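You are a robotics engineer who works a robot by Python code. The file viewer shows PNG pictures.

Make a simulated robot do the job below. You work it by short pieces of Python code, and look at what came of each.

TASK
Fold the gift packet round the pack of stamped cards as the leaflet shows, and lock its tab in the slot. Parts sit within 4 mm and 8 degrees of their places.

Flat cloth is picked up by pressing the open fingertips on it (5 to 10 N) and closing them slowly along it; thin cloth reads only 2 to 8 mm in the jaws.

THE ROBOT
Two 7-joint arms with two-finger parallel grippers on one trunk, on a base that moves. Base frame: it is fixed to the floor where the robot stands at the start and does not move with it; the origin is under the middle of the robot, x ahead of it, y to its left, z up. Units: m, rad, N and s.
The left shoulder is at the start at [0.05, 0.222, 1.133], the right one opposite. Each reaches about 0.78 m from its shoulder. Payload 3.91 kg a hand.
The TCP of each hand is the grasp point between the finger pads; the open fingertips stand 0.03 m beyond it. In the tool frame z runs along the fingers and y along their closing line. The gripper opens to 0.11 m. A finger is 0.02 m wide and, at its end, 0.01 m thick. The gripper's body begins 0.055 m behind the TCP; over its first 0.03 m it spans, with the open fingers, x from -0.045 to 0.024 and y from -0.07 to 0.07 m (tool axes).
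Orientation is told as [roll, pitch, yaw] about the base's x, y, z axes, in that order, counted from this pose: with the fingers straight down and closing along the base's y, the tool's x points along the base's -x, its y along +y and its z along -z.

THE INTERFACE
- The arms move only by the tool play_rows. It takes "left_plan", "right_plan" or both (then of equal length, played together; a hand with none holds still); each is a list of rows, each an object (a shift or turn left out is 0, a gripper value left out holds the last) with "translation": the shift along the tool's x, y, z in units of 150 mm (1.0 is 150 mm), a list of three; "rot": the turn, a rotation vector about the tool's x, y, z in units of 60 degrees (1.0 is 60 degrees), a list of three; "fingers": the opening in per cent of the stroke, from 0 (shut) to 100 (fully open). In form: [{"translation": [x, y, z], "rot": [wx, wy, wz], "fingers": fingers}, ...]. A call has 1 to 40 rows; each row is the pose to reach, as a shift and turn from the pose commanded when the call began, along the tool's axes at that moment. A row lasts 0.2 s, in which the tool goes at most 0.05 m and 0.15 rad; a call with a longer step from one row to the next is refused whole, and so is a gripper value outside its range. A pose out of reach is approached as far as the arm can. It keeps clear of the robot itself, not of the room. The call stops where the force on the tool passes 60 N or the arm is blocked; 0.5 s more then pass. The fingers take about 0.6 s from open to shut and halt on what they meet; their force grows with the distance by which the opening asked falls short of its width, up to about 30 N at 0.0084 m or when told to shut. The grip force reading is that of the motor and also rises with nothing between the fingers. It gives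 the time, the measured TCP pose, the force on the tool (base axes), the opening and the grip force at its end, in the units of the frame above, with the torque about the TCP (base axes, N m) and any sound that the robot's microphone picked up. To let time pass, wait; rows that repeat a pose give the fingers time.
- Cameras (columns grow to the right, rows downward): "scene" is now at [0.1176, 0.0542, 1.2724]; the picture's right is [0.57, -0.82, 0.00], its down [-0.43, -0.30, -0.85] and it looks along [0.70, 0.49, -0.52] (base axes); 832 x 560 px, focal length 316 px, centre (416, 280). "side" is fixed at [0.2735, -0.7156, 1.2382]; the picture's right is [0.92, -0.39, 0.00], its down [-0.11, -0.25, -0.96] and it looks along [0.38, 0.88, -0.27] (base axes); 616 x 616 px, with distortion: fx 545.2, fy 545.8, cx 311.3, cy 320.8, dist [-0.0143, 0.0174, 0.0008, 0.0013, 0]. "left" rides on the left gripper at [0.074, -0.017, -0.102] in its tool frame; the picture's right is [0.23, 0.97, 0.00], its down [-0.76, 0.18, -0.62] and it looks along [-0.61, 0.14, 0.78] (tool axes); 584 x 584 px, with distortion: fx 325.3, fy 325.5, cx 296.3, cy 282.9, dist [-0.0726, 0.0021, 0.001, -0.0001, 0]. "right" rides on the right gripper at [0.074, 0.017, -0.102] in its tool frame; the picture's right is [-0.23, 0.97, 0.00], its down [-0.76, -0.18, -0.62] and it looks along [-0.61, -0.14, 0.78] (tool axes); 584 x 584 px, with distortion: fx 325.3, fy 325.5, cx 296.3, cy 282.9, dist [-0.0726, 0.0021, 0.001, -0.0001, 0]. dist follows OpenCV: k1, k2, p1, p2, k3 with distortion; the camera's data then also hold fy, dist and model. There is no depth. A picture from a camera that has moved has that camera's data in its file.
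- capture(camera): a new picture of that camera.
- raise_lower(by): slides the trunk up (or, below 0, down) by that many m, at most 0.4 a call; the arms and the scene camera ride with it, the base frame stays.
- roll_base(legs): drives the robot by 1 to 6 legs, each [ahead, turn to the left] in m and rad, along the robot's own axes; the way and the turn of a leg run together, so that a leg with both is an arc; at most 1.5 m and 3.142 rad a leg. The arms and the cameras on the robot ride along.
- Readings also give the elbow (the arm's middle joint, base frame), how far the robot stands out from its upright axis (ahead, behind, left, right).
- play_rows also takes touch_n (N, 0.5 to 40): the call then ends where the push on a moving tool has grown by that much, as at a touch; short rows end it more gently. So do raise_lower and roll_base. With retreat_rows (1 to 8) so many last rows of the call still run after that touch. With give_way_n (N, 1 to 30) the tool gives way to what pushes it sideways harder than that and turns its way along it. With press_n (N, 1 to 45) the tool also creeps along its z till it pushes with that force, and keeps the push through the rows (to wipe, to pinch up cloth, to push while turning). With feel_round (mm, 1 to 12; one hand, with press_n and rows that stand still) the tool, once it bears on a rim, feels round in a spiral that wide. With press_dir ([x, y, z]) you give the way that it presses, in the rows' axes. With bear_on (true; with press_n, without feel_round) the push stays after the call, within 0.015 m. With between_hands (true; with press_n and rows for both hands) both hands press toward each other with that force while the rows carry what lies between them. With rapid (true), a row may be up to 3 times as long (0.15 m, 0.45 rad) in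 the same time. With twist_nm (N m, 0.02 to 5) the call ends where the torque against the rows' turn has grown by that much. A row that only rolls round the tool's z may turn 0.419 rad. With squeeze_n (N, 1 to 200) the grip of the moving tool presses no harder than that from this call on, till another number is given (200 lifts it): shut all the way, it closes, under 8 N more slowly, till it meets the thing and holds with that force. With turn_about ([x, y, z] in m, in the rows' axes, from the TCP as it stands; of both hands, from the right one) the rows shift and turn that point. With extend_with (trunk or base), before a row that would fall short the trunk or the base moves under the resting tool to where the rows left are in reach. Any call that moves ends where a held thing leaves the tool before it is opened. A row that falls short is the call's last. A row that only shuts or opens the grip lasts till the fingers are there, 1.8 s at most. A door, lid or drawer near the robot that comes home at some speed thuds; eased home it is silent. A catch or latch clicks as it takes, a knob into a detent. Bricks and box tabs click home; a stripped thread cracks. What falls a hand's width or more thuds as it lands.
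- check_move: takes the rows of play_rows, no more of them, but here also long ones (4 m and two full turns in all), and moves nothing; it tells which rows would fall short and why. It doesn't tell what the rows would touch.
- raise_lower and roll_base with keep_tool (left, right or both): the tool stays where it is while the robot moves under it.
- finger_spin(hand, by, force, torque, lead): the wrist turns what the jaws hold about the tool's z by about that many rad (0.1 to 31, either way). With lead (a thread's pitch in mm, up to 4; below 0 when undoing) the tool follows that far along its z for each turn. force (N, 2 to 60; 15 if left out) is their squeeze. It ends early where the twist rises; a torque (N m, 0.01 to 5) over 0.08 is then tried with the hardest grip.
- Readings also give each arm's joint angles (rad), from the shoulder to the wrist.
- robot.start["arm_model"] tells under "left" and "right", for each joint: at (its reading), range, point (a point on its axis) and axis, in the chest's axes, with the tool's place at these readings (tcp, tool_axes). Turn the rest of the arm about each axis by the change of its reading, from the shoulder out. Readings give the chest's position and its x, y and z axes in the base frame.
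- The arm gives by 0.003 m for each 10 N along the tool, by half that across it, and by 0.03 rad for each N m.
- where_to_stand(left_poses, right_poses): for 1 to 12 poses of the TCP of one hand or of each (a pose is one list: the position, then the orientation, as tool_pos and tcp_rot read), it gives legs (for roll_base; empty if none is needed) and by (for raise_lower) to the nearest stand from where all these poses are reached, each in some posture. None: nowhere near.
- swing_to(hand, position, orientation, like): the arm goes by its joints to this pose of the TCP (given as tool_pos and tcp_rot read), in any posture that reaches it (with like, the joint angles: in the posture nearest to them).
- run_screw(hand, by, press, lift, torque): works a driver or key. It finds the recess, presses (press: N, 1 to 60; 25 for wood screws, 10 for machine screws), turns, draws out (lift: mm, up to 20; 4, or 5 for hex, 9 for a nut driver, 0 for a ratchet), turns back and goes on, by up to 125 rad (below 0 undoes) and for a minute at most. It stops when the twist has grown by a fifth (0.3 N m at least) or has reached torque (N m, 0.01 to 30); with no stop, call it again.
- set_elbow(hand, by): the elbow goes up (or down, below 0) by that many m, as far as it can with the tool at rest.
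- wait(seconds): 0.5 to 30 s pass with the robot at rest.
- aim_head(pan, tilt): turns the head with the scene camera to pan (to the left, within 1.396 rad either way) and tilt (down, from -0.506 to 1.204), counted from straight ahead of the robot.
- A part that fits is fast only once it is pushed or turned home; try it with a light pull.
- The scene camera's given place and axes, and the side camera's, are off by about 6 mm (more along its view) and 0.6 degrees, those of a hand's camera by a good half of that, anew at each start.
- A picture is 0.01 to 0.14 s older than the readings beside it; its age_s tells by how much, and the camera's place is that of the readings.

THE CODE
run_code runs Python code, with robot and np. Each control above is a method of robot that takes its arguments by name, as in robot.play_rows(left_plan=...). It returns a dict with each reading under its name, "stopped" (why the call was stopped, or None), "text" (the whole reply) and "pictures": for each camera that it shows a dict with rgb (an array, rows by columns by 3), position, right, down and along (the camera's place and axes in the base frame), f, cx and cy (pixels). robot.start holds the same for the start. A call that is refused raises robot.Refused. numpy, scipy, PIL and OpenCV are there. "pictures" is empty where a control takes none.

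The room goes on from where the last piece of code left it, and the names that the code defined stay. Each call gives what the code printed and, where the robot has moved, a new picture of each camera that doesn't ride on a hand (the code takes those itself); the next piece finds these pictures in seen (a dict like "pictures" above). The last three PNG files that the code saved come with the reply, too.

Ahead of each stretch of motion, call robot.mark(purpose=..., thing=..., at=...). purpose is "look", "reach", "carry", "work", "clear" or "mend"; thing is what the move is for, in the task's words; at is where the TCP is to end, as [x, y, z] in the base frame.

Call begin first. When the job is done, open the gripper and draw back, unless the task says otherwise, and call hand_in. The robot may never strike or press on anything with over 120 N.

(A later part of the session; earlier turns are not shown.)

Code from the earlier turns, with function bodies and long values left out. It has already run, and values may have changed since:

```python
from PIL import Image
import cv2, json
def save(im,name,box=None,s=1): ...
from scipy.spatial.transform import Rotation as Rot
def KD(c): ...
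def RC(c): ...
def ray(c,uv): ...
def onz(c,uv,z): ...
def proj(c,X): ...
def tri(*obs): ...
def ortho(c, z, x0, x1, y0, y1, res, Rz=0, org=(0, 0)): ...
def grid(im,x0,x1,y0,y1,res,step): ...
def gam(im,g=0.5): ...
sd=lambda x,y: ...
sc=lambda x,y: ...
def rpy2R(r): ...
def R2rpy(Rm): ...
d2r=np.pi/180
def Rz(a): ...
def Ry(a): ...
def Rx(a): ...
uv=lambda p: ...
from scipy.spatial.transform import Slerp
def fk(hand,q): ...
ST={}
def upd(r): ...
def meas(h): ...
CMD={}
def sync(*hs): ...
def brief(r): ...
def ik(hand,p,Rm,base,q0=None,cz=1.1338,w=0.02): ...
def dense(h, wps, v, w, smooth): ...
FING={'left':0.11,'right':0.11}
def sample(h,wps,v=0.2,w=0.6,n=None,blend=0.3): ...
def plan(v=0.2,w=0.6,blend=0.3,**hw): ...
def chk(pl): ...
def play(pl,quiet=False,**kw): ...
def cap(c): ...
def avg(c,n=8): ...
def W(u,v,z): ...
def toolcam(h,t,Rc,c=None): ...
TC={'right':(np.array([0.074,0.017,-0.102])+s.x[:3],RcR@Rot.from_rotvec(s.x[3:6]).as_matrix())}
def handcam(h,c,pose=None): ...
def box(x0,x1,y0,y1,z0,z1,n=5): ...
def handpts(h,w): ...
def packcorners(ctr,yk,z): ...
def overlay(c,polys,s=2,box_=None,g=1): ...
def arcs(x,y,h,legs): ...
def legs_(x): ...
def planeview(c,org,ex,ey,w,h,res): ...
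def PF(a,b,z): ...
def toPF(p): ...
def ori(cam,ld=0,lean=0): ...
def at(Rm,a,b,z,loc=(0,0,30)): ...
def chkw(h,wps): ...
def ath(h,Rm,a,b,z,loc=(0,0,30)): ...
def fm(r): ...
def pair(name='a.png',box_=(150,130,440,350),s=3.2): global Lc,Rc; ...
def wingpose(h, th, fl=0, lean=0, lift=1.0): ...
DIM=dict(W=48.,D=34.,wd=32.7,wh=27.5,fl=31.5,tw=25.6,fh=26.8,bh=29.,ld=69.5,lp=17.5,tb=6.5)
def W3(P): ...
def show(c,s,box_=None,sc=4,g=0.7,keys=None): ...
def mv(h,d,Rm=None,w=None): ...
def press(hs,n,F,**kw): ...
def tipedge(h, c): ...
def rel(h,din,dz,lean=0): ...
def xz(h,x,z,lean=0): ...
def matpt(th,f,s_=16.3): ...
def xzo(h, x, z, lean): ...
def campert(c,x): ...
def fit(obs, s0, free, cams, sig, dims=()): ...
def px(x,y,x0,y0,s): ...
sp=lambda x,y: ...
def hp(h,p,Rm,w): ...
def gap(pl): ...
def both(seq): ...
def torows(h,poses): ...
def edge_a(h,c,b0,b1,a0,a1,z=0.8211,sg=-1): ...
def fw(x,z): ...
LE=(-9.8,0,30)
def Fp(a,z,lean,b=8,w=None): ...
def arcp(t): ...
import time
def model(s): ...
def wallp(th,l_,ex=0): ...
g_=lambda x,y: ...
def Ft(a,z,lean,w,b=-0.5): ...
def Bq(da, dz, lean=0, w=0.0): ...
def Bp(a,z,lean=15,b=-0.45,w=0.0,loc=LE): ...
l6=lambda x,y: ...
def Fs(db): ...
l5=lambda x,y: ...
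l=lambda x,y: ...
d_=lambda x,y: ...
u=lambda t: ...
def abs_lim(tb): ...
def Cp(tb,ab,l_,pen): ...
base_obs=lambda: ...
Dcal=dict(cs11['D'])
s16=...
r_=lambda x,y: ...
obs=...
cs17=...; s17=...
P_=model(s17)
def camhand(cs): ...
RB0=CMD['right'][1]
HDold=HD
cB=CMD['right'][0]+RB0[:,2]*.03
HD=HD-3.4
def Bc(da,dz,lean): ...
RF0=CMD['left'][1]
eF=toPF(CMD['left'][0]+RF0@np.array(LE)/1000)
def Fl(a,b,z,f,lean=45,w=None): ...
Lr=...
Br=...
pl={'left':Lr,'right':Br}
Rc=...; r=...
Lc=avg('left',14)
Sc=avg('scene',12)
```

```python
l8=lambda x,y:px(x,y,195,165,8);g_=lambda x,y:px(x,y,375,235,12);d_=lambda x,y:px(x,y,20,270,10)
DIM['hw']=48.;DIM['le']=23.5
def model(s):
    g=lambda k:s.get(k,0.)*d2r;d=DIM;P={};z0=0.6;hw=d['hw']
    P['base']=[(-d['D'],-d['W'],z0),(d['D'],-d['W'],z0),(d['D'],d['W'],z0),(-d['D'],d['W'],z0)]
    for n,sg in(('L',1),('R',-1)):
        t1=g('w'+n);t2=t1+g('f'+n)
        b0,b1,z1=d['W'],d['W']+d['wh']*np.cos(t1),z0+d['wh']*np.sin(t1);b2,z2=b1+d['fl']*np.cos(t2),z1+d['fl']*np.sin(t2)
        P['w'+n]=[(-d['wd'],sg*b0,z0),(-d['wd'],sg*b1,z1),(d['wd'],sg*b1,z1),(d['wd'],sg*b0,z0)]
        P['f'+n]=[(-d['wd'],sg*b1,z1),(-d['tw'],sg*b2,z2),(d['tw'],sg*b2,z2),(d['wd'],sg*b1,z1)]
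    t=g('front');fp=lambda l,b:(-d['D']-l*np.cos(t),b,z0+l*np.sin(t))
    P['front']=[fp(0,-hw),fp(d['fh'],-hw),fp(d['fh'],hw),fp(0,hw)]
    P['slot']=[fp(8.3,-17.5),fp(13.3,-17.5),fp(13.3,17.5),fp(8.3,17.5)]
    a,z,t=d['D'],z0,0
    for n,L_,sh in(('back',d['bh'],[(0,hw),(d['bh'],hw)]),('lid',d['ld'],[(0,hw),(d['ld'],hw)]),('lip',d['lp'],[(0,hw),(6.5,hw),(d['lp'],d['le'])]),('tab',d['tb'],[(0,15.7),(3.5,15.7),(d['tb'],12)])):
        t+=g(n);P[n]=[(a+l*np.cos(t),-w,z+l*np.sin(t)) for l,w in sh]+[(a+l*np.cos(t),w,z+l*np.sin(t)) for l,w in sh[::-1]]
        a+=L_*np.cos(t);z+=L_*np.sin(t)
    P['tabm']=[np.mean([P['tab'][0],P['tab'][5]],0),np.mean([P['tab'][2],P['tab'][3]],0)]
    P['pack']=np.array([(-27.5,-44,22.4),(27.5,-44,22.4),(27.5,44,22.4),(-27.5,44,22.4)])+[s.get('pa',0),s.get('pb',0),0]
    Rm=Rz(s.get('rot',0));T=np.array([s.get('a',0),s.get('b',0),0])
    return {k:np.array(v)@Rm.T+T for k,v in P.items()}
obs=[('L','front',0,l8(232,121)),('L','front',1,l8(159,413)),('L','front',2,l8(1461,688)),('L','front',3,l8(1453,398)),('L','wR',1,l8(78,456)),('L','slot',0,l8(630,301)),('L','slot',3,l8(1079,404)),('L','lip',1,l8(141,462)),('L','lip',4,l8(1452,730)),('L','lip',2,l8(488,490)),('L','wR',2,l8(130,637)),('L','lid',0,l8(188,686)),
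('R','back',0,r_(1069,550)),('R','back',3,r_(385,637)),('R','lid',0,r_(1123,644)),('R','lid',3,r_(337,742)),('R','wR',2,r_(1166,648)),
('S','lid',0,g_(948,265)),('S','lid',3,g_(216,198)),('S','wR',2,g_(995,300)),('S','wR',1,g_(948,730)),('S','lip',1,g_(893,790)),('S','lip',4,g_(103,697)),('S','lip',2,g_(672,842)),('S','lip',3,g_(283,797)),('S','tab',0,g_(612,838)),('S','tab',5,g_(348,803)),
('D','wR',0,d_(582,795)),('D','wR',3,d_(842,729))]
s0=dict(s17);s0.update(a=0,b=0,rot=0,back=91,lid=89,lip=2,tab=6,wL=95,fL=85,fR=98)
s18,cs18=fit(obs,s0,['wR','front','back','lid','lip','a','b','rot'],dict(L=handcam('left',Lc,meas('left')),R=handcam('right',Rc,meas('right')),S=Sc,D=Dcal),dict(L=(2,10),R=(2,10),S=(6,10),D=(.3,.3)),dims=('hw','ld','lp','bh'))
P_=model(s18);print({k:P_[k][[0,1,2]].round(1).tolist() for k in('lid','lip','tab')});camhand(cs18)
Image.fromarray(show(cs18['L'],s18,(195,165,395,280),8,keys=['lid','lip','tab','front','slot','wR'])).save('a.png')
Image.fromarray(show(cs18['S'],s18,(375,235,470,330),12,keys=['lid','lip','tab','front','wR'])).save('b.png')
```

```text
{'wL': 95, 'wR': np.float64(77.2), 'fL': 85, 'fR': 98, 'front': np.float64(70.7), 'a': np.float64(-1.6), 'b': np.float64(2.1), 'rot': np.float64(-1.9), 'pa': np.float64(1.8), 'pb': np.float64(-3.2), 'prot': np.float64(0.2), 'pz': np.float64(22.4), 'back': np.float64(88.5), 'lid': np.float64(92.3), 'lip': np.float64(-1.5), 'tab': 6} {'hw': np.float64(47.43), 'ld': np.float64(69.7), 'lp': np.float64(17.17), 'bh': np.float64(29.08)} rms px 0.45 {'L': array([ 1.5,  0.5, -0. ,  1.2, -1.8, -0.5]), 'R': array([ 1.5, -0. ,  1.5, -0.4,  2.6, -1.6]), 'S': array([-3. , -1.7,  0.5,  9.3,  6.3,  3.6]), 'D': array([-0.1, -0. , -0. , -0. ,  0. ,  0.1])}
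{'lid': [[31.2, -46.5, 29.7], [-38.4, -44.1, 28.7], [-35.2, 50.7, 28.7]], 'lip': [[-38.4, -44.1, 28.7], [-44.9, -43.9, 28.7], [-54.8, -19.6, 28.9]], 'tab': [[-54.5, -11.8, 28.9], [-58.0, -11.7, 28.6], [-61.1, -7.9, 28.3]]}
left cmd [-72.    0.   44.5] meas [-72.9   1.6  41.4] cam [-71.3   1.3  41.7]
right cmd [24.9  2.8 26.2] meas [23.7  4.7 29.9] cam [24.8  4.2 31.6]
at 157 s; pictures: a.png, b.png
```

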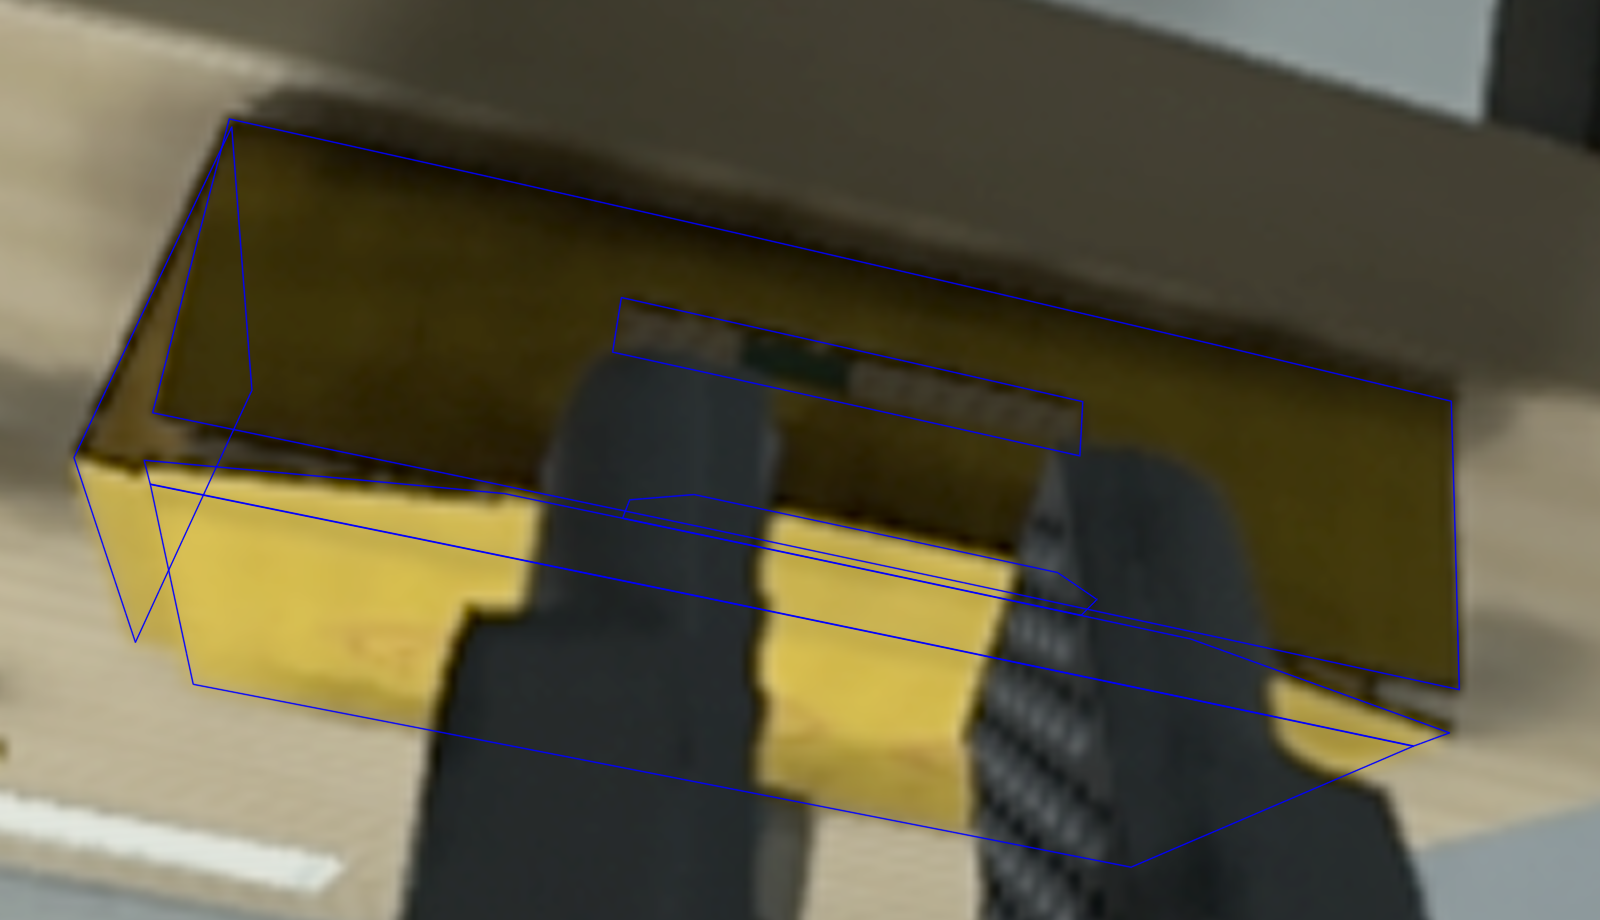

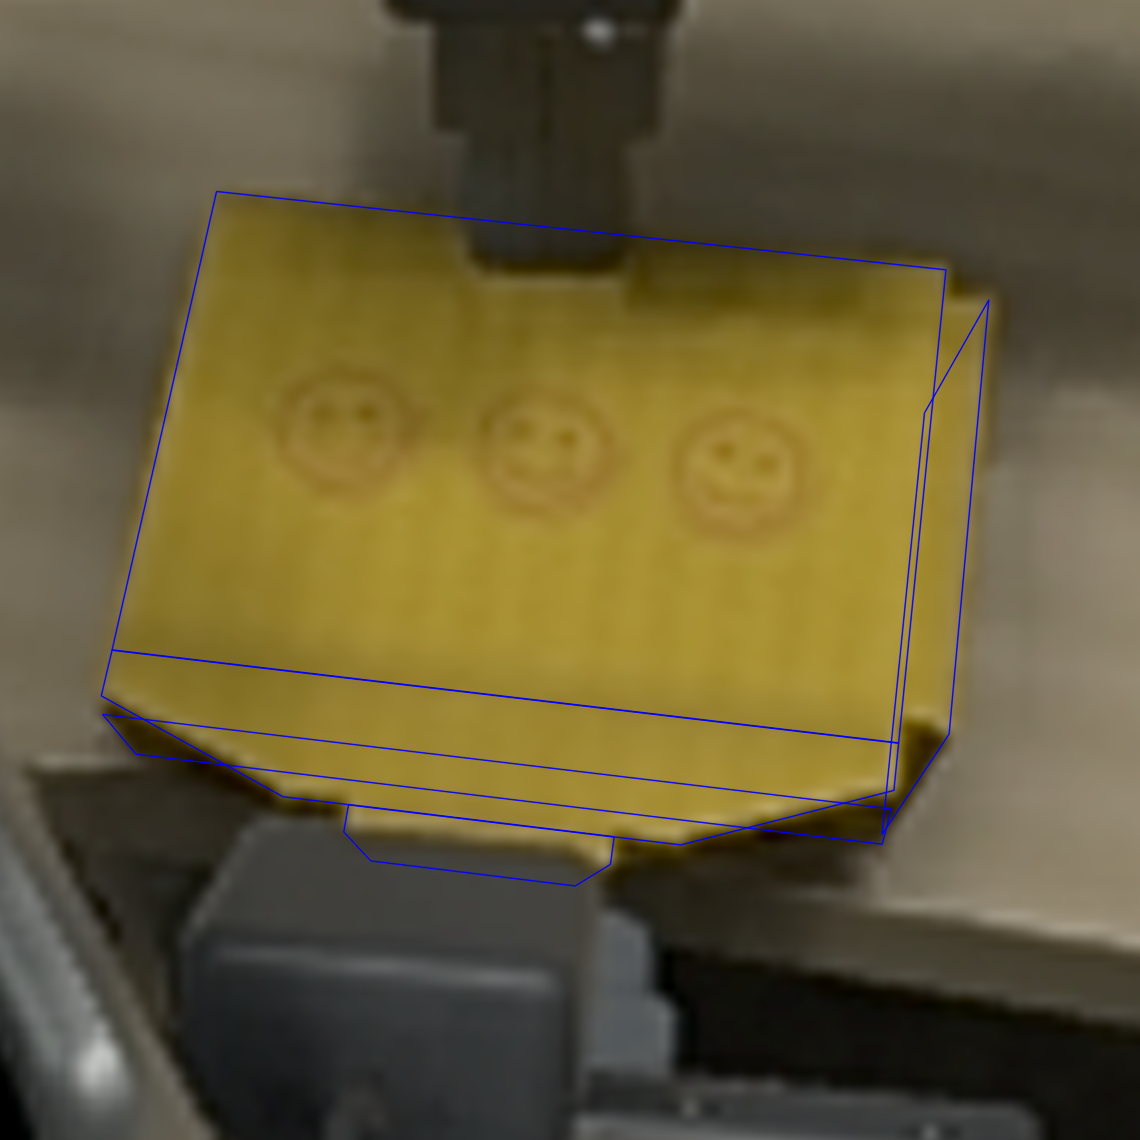

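```python
Rl=CMD['left'][1];e=PF(-71.5,1.3,41.7);CMD['left']=(e-Rl@np.array(LE)/1000,Rl)
O=PF(-1.6,2.1,0);HD=HD-1.9;DIM.update(ld=69.0,lp=17.8,bh=29.0)
print(toPF(e),toPF(CMD['right'][0]+CMD['right'][1]@np.array(LE)/1000))
from scipy.optimize import minimize
import math
class Sim:
    def __init__(s,mu=0.47,muc=0.5,hold=100.,err=(0,0),el=30.,kt=0.23,psi0=68.,comp=0.55,tab0=3.,ld=69.0):
        s.mu,s.muc,s.hold,s.err,s.el,s.comp,s.ld=mu,muc,hold,np.array(err,float),el,comp,ld
        s.k=np.array([0.7,0.7,kt,0.7]);s.p=np.array([5.,0.,tab0,psi0])  # phi(lid, incl. flaps),alpha,theta,psi rest
        s.x=np.array([-0.8,0,tab0,psi0+4,0,0,0.]);s.C=[];s.log=[]
    def geo(s,x,f):
        ph,al,th,ps=[v*math.pi/180 for v in x[:4]]
        B=(34.46+x[6],29.6);H=(B[0]-s.ld*math.cos(ph),B[1]+s.ld*math.sin(ph));a1=al-ph
        T=(H[0]-17.8*math.cos(a1),H[1]-17.8*math.sin(a1));a2=a1+th
        E=(T[0]-6.15*math.cos(a2),T[1]-6.15*math.sin(a2))
        w=lambda l:(-33.7-l*math.cos(ps),0.6+l*math.sin(ps))
        ln=f[2]*math.pi/180;zx,zz=math.sin(ln),-math.cos(ln);xx,xz=-math.cos(ln),-math.sin(ln);r=0.3
        L=(f[0]+s.err[0]+x[4]-r*zx+r*xx,f[1]+s.err[1]+x[5]-r*zz+r*xz);Te=(L[0]+19*xx,L[1]+19*xz);U=(L[0]-60*zx,L[1]-60*zz)
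        return [(H,T),(T,E),(w(0),w(7.75)),(w(13.85),w(25.95)),(L,Te),(L,U)]
    PAIRS=[(i,j,.85,0) for i in(0,1,2,3) for j in(4,5)]+[(i,j,1.1,1) for i in(0,1) for j in(2,3)]
    def contacts(s,G):
        out=[]
        for i,j,R,kind in s.PAIRS:
            for A,Bq_ in((i,j),(j,i)):
                (p0,p1)=G[Bq_];dx,dz=p1[0]-p0[0],p1[1]-p0[1];LL=dx*dx+dz*dz
                for k in(0,1):
                    if (A,k) in((1,0),(5,0),(5,1),(2,0)): continue
                    q=G[A][k];t=min(1,max(0,((q[0]-p0[0])*dx+(q[1]-p0[1])*dz)/LL));ex,ez=q[0]-p0[0]-t*dx,q[1]-p0[1]-t*dz;d=math.hypot(ex,ez)
                    if d<R: out.append((A,k,Bq_,t,ex/max(d,1e-9),ez/max(d,1e-9),R-d,kind))
        return out
    def E(s,x,f,x0,G0):
        G=s.geo(x,f);e=0.
        for i in range(4):
            d=abs(x[i]-s.p[i]);k=s.k[i];y=s.el if i else 1e3
            e+=(0.5*k*d*d if d<y else k*y*(d-y/2))*d2r+k*4*math.sqrt((x[i]-x0[i])**2+1e-3)*d2r
        e+=s.hold*d2r*math.sqrt((x[0]+0.8)**2+1e-3)*(1 if x[0]>-0.8 else 30)
        if x[3]>90.5: e+=5*(x[3]-90.5)**2
        e+=0.5*(x[4]**2/s.comp+x[5]**2/0.4+x[6]**2/0.6)
        for c in s.contacts(G): e+=0.5*60*c[6]**2
        for A,k,Bq_,t,nx,nz,pen,kind in s.C:
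            def rel(G): return (G[A][k][0]-(1-t)*G[Bq_][0][0]-t*G[Bq_][1][0],G[A][k][1]-(1-t)*G[Bq_][0][1]-t*G[Bq_][1][1])
            a,b=rel(G),rel(G0);uu=-(a[0]-b[0])*nz+(a[1]-b[1])*nx
            e+=(s.muc if kind else s.mu)*60*pen*math.sqrt(uu*uu+2e-5)
        return e
    def run(s,path,ds=0.15):
        path=np.array(path,float);f0=getattr(s,'f',path[0]);sc=np.array([1,3,8,2,1,1,1.])
        for f1 in path:
            n=max(1,int(np.ceil(np.linalg.norm((f1-f0)*[1,1,.1])/ds)));fa=f0.copy()
            for i in range(1,n+1):
                f=fa+(f1-fa)*i/n;x0=s.x.copy();G0=s.geo(x0,f0);x=x0.copy()
                if s.C or s.contacts(s.geo(x,f)) or np.abs(x[4:]).max()>1e-3 or np.abs(x[1:4]-s.p[1:]).max()>4.2:
                    if any(c[7]==0 for c in s.C): x[4:6]-=(f-f0)[:2]
                    for it in range(2):
                        x=minimize(lambda y:s.E(y*sc,f,x0,G0),x/sc,method='BFGS',options=dict(gtol=2e-2,maxiter=40)).x*sc;s.C=s.contacts(s.geo(x,f))
                for j in(1,2,3):
                    d=x[j]-s.p[j]
                    if abs(d)>s.el: s.p[j]=x[j]-np.sign(d)*s.el
                s.x=x;f0=f
            s.f=f0;G=s.geo(s.x,f0)
            s.log.append((f0.copy(),s.x.copy(),s.p.copy(),G,[(c[0],c[1],c[2],round(c[3],2)) for c in s.C]))
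        return s
    def table(s):
        for f,x,p,G,C in s.log: print(f.round(1),'phi %.1f lip %.0f tab %.0f wall %.0f'%tuple(x[:4]),'F %.1f %.1f'%(-x[4]/s.comp,-x[5]/.4),'back %.1f'%x[6],'set %.0f %.0f'%(p[1],p[2]),'tip %.1f %.1f'%G[1][1],C)
    def draw(s,name='a.png',sc=7):
        ims=[]
        for f,x,p,G,C in s.log:
            im=np.full((42*sc,52*sc,3),255,'uint8');Pq=lambda q:(int((q[0]+72)*sc),int((42-q[1])*sc))
            cv2.line(im,Pq(G[0][0]),Pq((34.5,29.6)),(200,160,0),sc)
            for i,g in enumerate(G): cv2.line(im,Pq(g[0]),Pq(g[1]),(200,160,0) if i<4 else (0,0,0),sc if i<4 else 3)
            cv2.rectangle(im,(0,0),(im.shape[1]-1,im.shape[0]-1),(128,128,128));ims.append(im)
        while len(ims)%5: ims.append(ims[0]*0+255)
        Image.fromarray(np.vstack([np.hstack(ims[i:i+5]) for i in range(0,len(ims),5)])).save(name)
def ikp(al,th,r=4.7,phi=-0.8):
    H=np.array([34.46-69*np.cos(phi*d2r),29.6+69*np.sin(phi*d2r)]);a1=al-phi;a2=a1+th
    return H-17.8*u(a1)-r*u(a2)+0.55*u(a2+90)
for al,th in((10,10),(16,25),(16,45),(14,70),(10,95),(5,115),(2,128)): print(al,th,ikp(al,th).round(1))
```

```text
[-69.835   -3.1171  41.7   ] [26.465   1.6069 26.2079]
10 10 [-56.6  24.1]
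16 25 [-55.4  20.8]
16 45 [-54.3  19.6]
14 70 [-52.7  19.5]
10 95 [-51.3  20.6]
5 115 [-50.3  22.5]
2 128 [-49.7  23.8]
at 157 s; pictures: none, as the robot has not moved
```

```python
t0=time.time()
pathT=[(-58.6,32,45),(-57.2,28,45),(-56,24,45),(-54.7,20.5,45),(-53.3,19.3,43),(-51.8,19.3,40),(-50.4,20.3,37),(-49.4,22,35),(-48.6,23.6,35),(-48,24.2,35)]
S_=Sim().run(pathT);S_.table();S_.draw();print(time.time()-t0)
```

```text
[-58.6  32.   45. ] phi -0.8 lip 0 tab 3 wall 72 F -0.0 -0.0 back 0.0 set 0 3 tip -58.5 28.0 []
[-57.2  28.   45. ] phi -0.8 lip 0 tab 3 wall 72 F 1.0 -3.5 back 0.1 set 0 3 tip -58.4 28.0 [(1, 1, 4, np.float64(0.06))]
[-56.  24.  45.] phi -0.8 lip 11 tab 8 wall 72 F 0.8 -2.1 back 0.3 set 0 3 tip -57.5 23.0 [(1, 1, 4, np.float64(0.09))]
[-54.7  20.5  45. ] phi -0.8 lip 11 tab 8 wall 72 F 3.2 -10.8 back 0.3 set 0 3 tip -57.5 23.0 [(1, 1, 4, np.float64(0.09))]
[-53.3  19.3  43. ] phi -0.8 lip 18 tab 36 wall 63 F 1.2 -1.4 back 0.2 set 0 6 tip -54.8 18.0 [(4, 0, 1, np.float64(0.71)), (3, 1, 0, np.float64(0.68))]
[-51.8  19.3  40. ] phi -0.8 lip 17 tab 50 wall 64 F 1.7 -0.7 back 0.6 set 0 20 tip -53.2 17.5 [(4, 0, 1, np.float64(0.68)), (3, 1, 0, np.float64(0.68))]
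[-50.4  20.3  37. ] phi -0.8 lip 16 tab 59 wall 65 F 2.3 0.4 back 1.3 set 0 29 tip -51.9 17.7 [(4, 0, 1, np.float64(0.61)), (3, 1, 0, np.float64(0.68))]
[-49.4  22.   35. ] phi -0.8 lip 15 tab 59 wall 66 F 2.9 0.5 back 1.6 set 0 29 tip -51.7 17.9 [(4, 0, 1, np.float64(0.36)), (3, 1, 0, np.float64(0.68))]
[-48.6  23.6  35. ] phi -0.8 lip 15 tab 40 wall 66 F 3.4 -0.5 back 1.8 set 0 29 tip -53.3 18.8 [(4, 0, 1, np.float64(0.09)), (3, 1, 0, np.float64(0.68))]
[-48.   24.2  35. ] phi -0.8 lip 15 tab 32 wall 66 F 2.8 -1.4 back 1.6 set 0 29 tip -54.2 19.2 [(0, 1, 4, np.float64(0.04)), (3, 1, 0, np.float64(0.68))]
17.10762333869934
at 157 s; pictures: a.png
```

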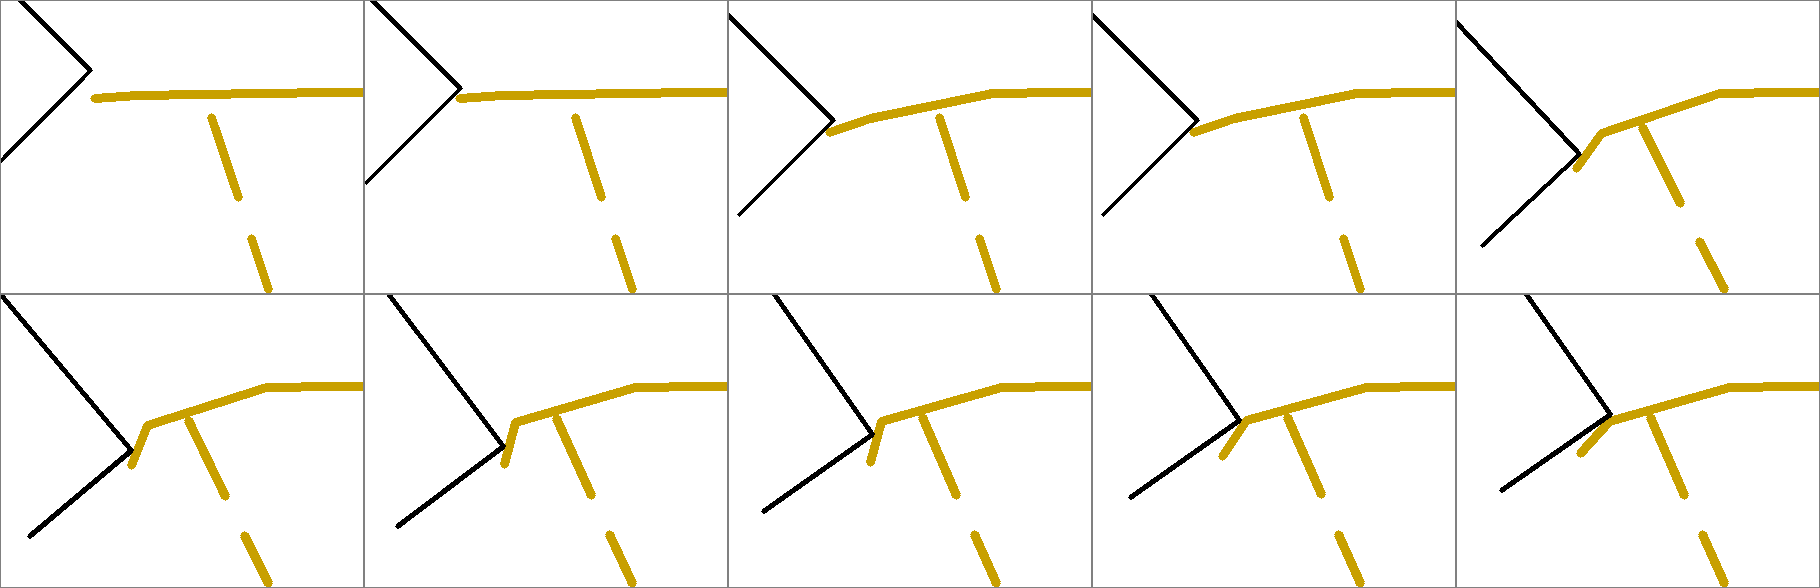

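```python
class Sim2(Sim):
    KN=60.
    def solve(s,x,f,x0,G0):
        A0=np.array(G0);lam=np.array([0.05,0.003,0.0005,0.006,0.05,0.05,0.05])
        for it in range(60):
            G=s.geo(x,f);A=np.array(G);J=np.zeros(A.shape+(7,))
            for i in range(7):
                y=x.copy();y[i]+=1e-4;J[...,i]=(np.array(s.geo(y,f))-A)/1e-4
            g=np.zeros(7);K=np.diag(lam.copy())
            for i in range(4):
                d=x[i]-s.p[i];k=s.k[i]*d2r;y=s.el if i else 1e3
                g[i]+=k*max(-y,min(y,d));K[i,i]+=k
                du=x[i]-x0[i];kk=k*4/math.sqrt(du*du+1e-3);g[i]+=kk*du;K[i,i]+=kk
            d=x[0]+0.8
            if d>0: kk=s.hold*d2r/math.sqrt(d*d+1e-3)
            else: kk=60.
            g[0]+=kk*d;K[0,0]+=kk
            if x[3]>90.5: g[3]+=10*(x[3]-90.5);K[3,3]+=10
            for i,c in((4,s.comp),(5,0.4),(6,s.cb)): g[i]+=x[i]/c;K[i,i]+=1/c
            g[6]+=s.pre
            C=s.contacts(G)
            for a,k,b,t,nx,nz,pen,kind in C:
                Jr=J[a,k]-(1-t)*J[b,0]-t*J[b,1];n=np.array([nx,nz]);tt=np.array([-nz,nx]);Jn=n@Jr;Jt=tt@Jr;N=s.KN*pen
                g-=N*Jn;K+=s.KN*np.outer(Jn,Jn)
                uu=tt@((A[a,k]-(1-t)*A[b,0]-t*A[b,1])-(A0[a,k]-(1-t)*A0[b,0]-t*A0[b,1]));kk=(s.muc if kind else s.mu)*N/math.sqrt(uu*uu+1e-5)
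                g+=kk*uu*Jt;K+=kk*np.outer(Jt,Jt)
            dx=-np.linalg.solve(K,g);m=np.abs(np.einsum('ijkl,l->ijk',J,dx)).max()
            x=x+dx*min(0.7,0.08/max(m,1e-9))
            if m<3e-4: break
        s.C=C;return x
    cb=0.6;pre=0.
    def run(s,path,ds=0.12):
        path=np.array(path,float);f0=getattr(s,'f',path[0]);v=np.zeros(7)
        for f1 in path:
            n=max(1,int(np.ceil(np.linalg.norm((f1-f0)*[1,1,.1])/ds)));fa=f0.copy()
            for i in range(1,n+1):
                f=fa+(f1-fa)*i/n;x0=s.x.copy();G0=s.geo(x0,f0)
                x=s.solve(x0+0.7*v,f,x0,G0);v=np.clip(x-x0,-np.array([.1,.5,1.5,.3,.1,.1,.1]),[.1,.5,1.5,.3,.1,.1,.1])
                for j in(1,2,3):
                    d=x[j]-s.p[j]
                    if abs(d)>s.el: s.p[j]=x[j]-np.sign(d)*s.el
                s.x=x;f0=f
            s.f=f0;G=s.geo(s.x,f0)
            s.log.append((f0.copy(),s.x.copy(),s.p.copy(),G,[(c[0],c[1],c[2],round(float(c[3]),2)) for c in s.C]))
        return s
t0=time.time()
pathT=[(-58.6,32,45),(-57.2,28,45),(-55.8,24,45),(-54.2,20.5,45),(-52.3,19,43),(-50.4,18.8,40),(-48.8,19.6,37),(-47.6,21,35),(-46.8,22.4,35),(-46.2,23.4,35)]
S_=Sim2().run(pathT);S_.table();S_.draw();print(time.time()-t0)
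```

```text
[-58.6  32.   45. ] phi -0.8 lip 0 tab 3 wall 72 F -0.0 -0.0 back 0.0 set 0 3 tip -58.5 28.0 []
[-57.2  28.   45. ] phi -0.8 lip 3 tab 5 wall 70 F 0.4 -0.2 back 0.2 set 0 3 tip -58.2 26.6 [(1, 1, 4, 0.07)]
[-55.8  24.   45. ] phi -0.8 lip 11 tab 13 wall 70 F 0.7 -0.3 back 0.4 set 0 3 tip -57.1 22.4 [(1, 1, 4, 0.08)]
[-54.2  20.5  45. ] phi -0.8 lip 16 tab 28 wall 69 F 0.8 -0.9 back 0.2 set 0 3 tip -55.7 19.1 [(1, 1, 4, 0.09), (4, 0, 1, 0.72), (3, 1, 0, 0.53)]
[-52.3  19.   43. ] phi -0.8 lip 17 tab 52 wall 69 F 1.4 -1.5 back 0.2 set 0 22 tip -53.4 17.5 [(4, 0, 1, 0.69), (3, 1, 0, 0.53)]
[-50.4  18.8  40. ] phi -0.7 lip 16 tab 73 wall 70 F 1.8 -0.9 back 0.5 set 0 43 tip -51.0 17.3 [(4, 0, 1, 0.7), (3, 1, 0, 0.53)]
[-48.8  19.6  37. ] phi -0.8 lip 15 tab 91 wall 70 F 2.0 0.0 back 0.9 set 0 61 tip -48.9 17.9 [(4, 0, 1, 0.67), (3, 1, 0, 0.53)]
[-47.6  21.   35. ] phi -0.8 lip 13 tab 111 wall 70 F 2.0 0.6 back 1.2 set 0 81 tip -47.2 19.4 [(4, 0, 1, 0.63)]
[-46.8  22.4  35. ] phi -0.8 lip 8 tab 116 wall 70 F 2.9 0.7 back 1.7 set 0 86 tip -46.9 20.8 [(0, 1, 5, 0.07), (4, 0, 1, 0.64)]
[-46.2  23.4  35. ] phi -0.8 lip 5 tab 119 wall 70 F 3.5 0.8 back 2.1 set 0 89 tip -46.6 21.9 [(0, 1, 5, 0.07), (4, 0, 1, 0.65)]
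1.180368423461914
at 157 s; pictures: a.png
```

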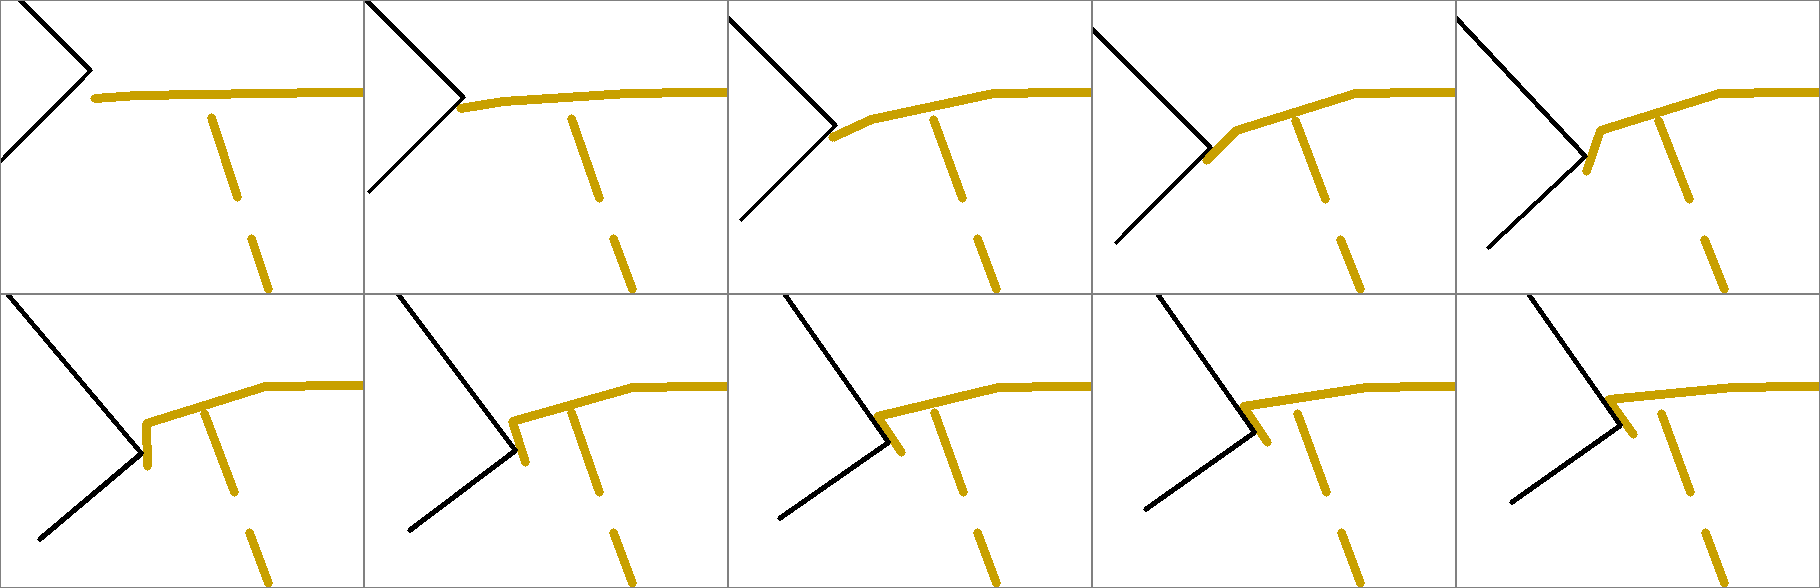

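```python
def mk(**kw):
    cb=kw.pop('cb',0.5);kw.setdefault('el',38.);kt=kw.pop('kt',0.2);s=Sim2(kt=kt,**kw);s.k[[0,1,3]]=0.62;s.cb=cb;return s
pathT=[(-58.4,32,45),(-57.0,28,45),(-55.6,24,45),(-54.0,20.5,45),(-52.1,18.9,44),(-50.2,18.6,43),(-48.5,19.3,42),(-47.2,20.7,41),(-46.3,22.2,40),(-45.8,23.4,40)]
var=[{},dict(err=(1,0)),dict(err=(-1,0)),dict(err=(0,.8)),dict(err=(0,-.8)),dict(err=(1,-.8)),dict(err=(-1,.8)),dict(mu=.33),dict(mu=.75),dict(kt=.35),dict(kt=.12),dict(cb=.15),dict(hold=40)]
for v_ in var:
    S_=mk(**v_).run(pathT);x=S_.x;print(v_,'lip %.0f tab %.0f max %.0f'%(x[1],x[2],S_.p[2]+38),'F %.1f %.1f'%(-x[4]/.55,-x[5]/.4),'phi max %.1f'%max(e[1][0] for e in S_.log),S_.log[-1][4])
```

```text
{} lip 0 tab 129 max 129 F 2.8 0.7 phi max -0.5 [(0, 1, 5, 0.1), (1, 1, 4, 0.0), (4, 0, 1, 0.97), (1, 1, 5, 0.0)]
{'err': (1, 0)} lip -1 tab 130 max 130 F 3.4 0.7 phi max 1.1 [(0, 1, 5, 0.11), (1, 1, 5, 0.0)]
{'err': (-1, 0)} lip 5 tab 124 max 124 F 2.9 0.7 phi max -0.7 [(0, 1, 5, 0.07), (4, 0, 1, 0.66)]
{'err': (0, 0.8)} lip -2 tab 132 max 132 F 2.7 0.6 phi max -0.1 [(0, 1, 5, 0.1), (1, 1, 4, 0.0), (4, 0, 1, 0.98), (1, 1, 5, 0.0)]
{'err': (0, -0.8)} lip 5 tab 125 max 125 F 3.1 0.7 phi max -0.7 [(0, 1, 5, 0.09), (4, 0, 1, 0.87)]
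{'err': (1, -0.8)} lip -2 tab 131 max 131 F 2.6 0.6 phi max -0.3 [(0, 1, 5, 0.13), (1, 1, 5, 0.03)]
{'err': (-1, 0.8)} lip 3 tab 126 max 126 F 3.0 0.7 phi max -0.7 [(0, 1, 5, 0.07), (4, 0, 1, 0.66)]
{'mu': 0.33} lip -4 tab 133 max 133 F 1.7 0.7 phi max -0.7 [(0, 1, 5, 0.13), (1, 1, 5, 0.03)]
{'mu': 0.75} lip 7 tab 122 max 122 F 4.2 0.9 phi max -0.2 [(0, 1, 5, 0.06), (4, 0, 1, 0.56)]
{'kt': 0.35} lip 34 tab 8 max 41 F 2.6 -1.2 phi max 1.9 [(0, 1, 4, 0.11), (1, 1, 4, 0.44), (3, 1, 0, 0.53)]
{'kt': 0.12} lip -4 tab 133 max 133 F 1.8 0.5 phi max -0.8 [(0, 1, 5, 0.13), (1, 1, 5, 0.02)]
{'cb': 0.15} lip -4 tab 133 max 133 F 2.4 0.6 phi max -0.2 [(0, 1, 5, 0.13), (1, 1, 5, 0.03)]
{'hold': 40} lip 30 tab 97 max 97 F 3.0 0.7 phi max 3.6 [(4, 0, 1, 0.47)]
at 157 s; pictures: none, as the robot has not moved
```

```python
pathL=[(-50.5,23.5,40),(-54.2,25,40),(-54.4,30,40),(-52,32,40),(-50.2,28.5,40),(-48,23.5,40),(-45,20.5,40),(-42,18.5,40),(-39.5,16.5,39),(-37.5,14.8,38),(-35.5,13.8,37),(-33.5,13.3,36),(-32,13.3,35)]
S_=mk().run(pathT);S_.log=[];S_.run(pathL);S_.table();S_.draw()
```

```text
[-50.5  23.5  40. ] phi -0.8 lip -4 tab 110 wall 69 F 0.4 0.4 back 0.2 set 0 91 tip -50.4 23.8 [(1, 1, 4, 0.0), (4, 0, 1, 1.0), (1, 1, 5, 0.0)]
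[-54.2  25.   40. ] phi -0.8 lip -3 tab 94 wall 69 F -0.0 -0.0 back -0.0 set 0 91 tip -52.1 23.2 []
[-54.4  30.   40. ] phi -0.8 lip -2 tab 93 wall 69 F -0.0 -0.0 back -0.0 set 0 91 tip -52.1 22.9 []
[-52.  32.  40.] phi -0.8 lip -2 tab 93 wall 69 F -0.0 -0.0 back -0.0 set 0 91 tip -52.1 22.7 []
[-50.2  28.5  40. ] phi -0.8 lip 5 tab 92 wall 68 F 0.6 -0.3 back 0.3 set 0 91 tip -51.0 20.6 [(0, 1, 4, 0.11)]
[-48.   23.5  40. ] phi -0.2 lip 21 tab 92 wall 68 F 2.3 -3.3 back 0.1 set 0 91 tip -48.5 17.1 [(0, 1, 4, 0.13), (3, 1, 0, 0.56)]
[-45.   20.5  40. ] phi 2.5 lip 43 tab 92 wall 72 F 2.7 -6.7 back -0.2 set 5 91 tip -44.1 16.5 [(0, 1, 4, 0.12), (4, 0, 0, 0.87), (3, 1, 0, 0.58)]
[-42.   18.5  40. ] phi -0.8 lip 48 tab 92 wall 89 F 2.0 -0.7 back 0.7 set 12 91 tip -40.8 11.3 [(4, 0, 0, 0.77), (3, 1, 0, 0.1)]
[-39.5  16.5  39. ] phi -0.8 lip 62 tab 92 wall 90 F 1.7 -1.1 back 0.6 set 24 91 tip -36.6 10.1 [(4, 0, 0, 0.76), (3, 1, 0, 0.1)]
[-37.5  14.8  38. ] phi -0.8 lip 73 tab 91 wall 90 F 1.6 -1.4 back 0.5 set 35 91 tip -33.2 9.9 [(4, 0, 0, 0.79), (3, 1, 0, 0.1)]
[-35.5  13.8  37. ] phi -0.8 lip 82 tab 91 wall 91 F 1.8 -1.2 back 0.3 set 44 91 tip -30.4 10.3 [(4, 0, 0, 0.81), (3, 1, 0, 0.11)]
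[-33.5  13.3  36. ] phi -0.8 lip 89 tab 91 wall 91 F 2.8 -1.2 back 0.0 set 51 91 tip -28.5 10.9 [(4, 0, 0, 0.83), (3, 0, 0, 0.79), (3, 1, 0, 0.12)]
[-32.   13.3  35. ] phi -0.8 lip 89 tab 91 wall 91 F 5.3 -1.1 back 0.1 set 51 91 tip -28.5 10.9 [(4, 0, 0, 0.83), (3, 0, 0, 0.79), (3, 1, 0, 0.12)]
at 157 s; pictures: a.png
```

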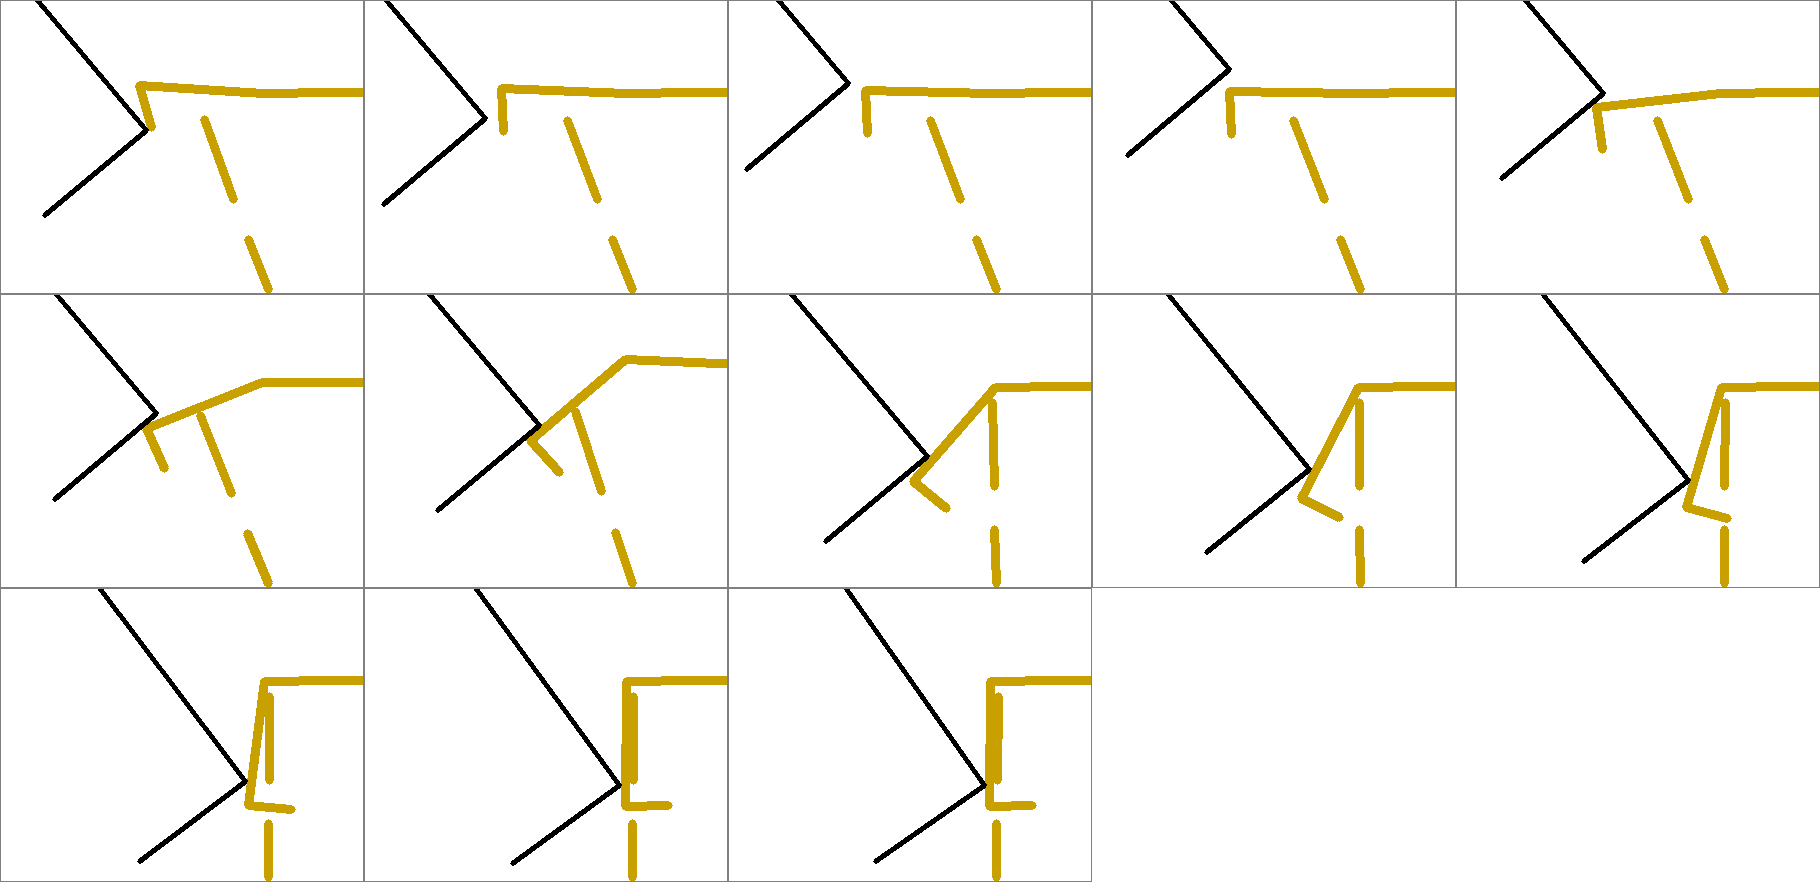

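```python
def FL(a,z,lean,b=0.): return Fp(a,z,lean,b,FING['left'])
pl=plan(left=[(*FL(-59.3,33.2,45),0.04)],right=[mv('right',(-0.4,0,-1.2))]);r=chk(pl);print(gap(pl))
if 'every row is in reach' in r['text']:
    robot.mark(purpose='reach',thing='tab of the gift packet',at=[float(x) for x in pl['left'][-1][0]])
    r=play(pl,quiet=True);fm(r)
    Lc=avg('left',14);Sc=avg('scene',10)
    save(gam(Lc['rgb'],.6),'a.png',(185,175,405,300),7)
    save(gam(Sc['rgb'],.7),'b.png',(375,235,470,330),12)
```

```text
n 4 every row is in reach
[89. 88. 84. 82.]
left tip [-68.    0.4  26. ] F [-0.29 -0.42 -0.7 ] M [0.017 0.014 0.03 ] w 0.0146 g 0.1 q7 -0.614
right tip [34.9  4.3 30. ] F [ 0.21 -0.53 12.7 ] M [-0.006  0.035 -0.01 ] w 0.0 g 0.1 q7 1.464
t 157.9 []
at 158 s; pictures: scene, side, a.png, b.png
```

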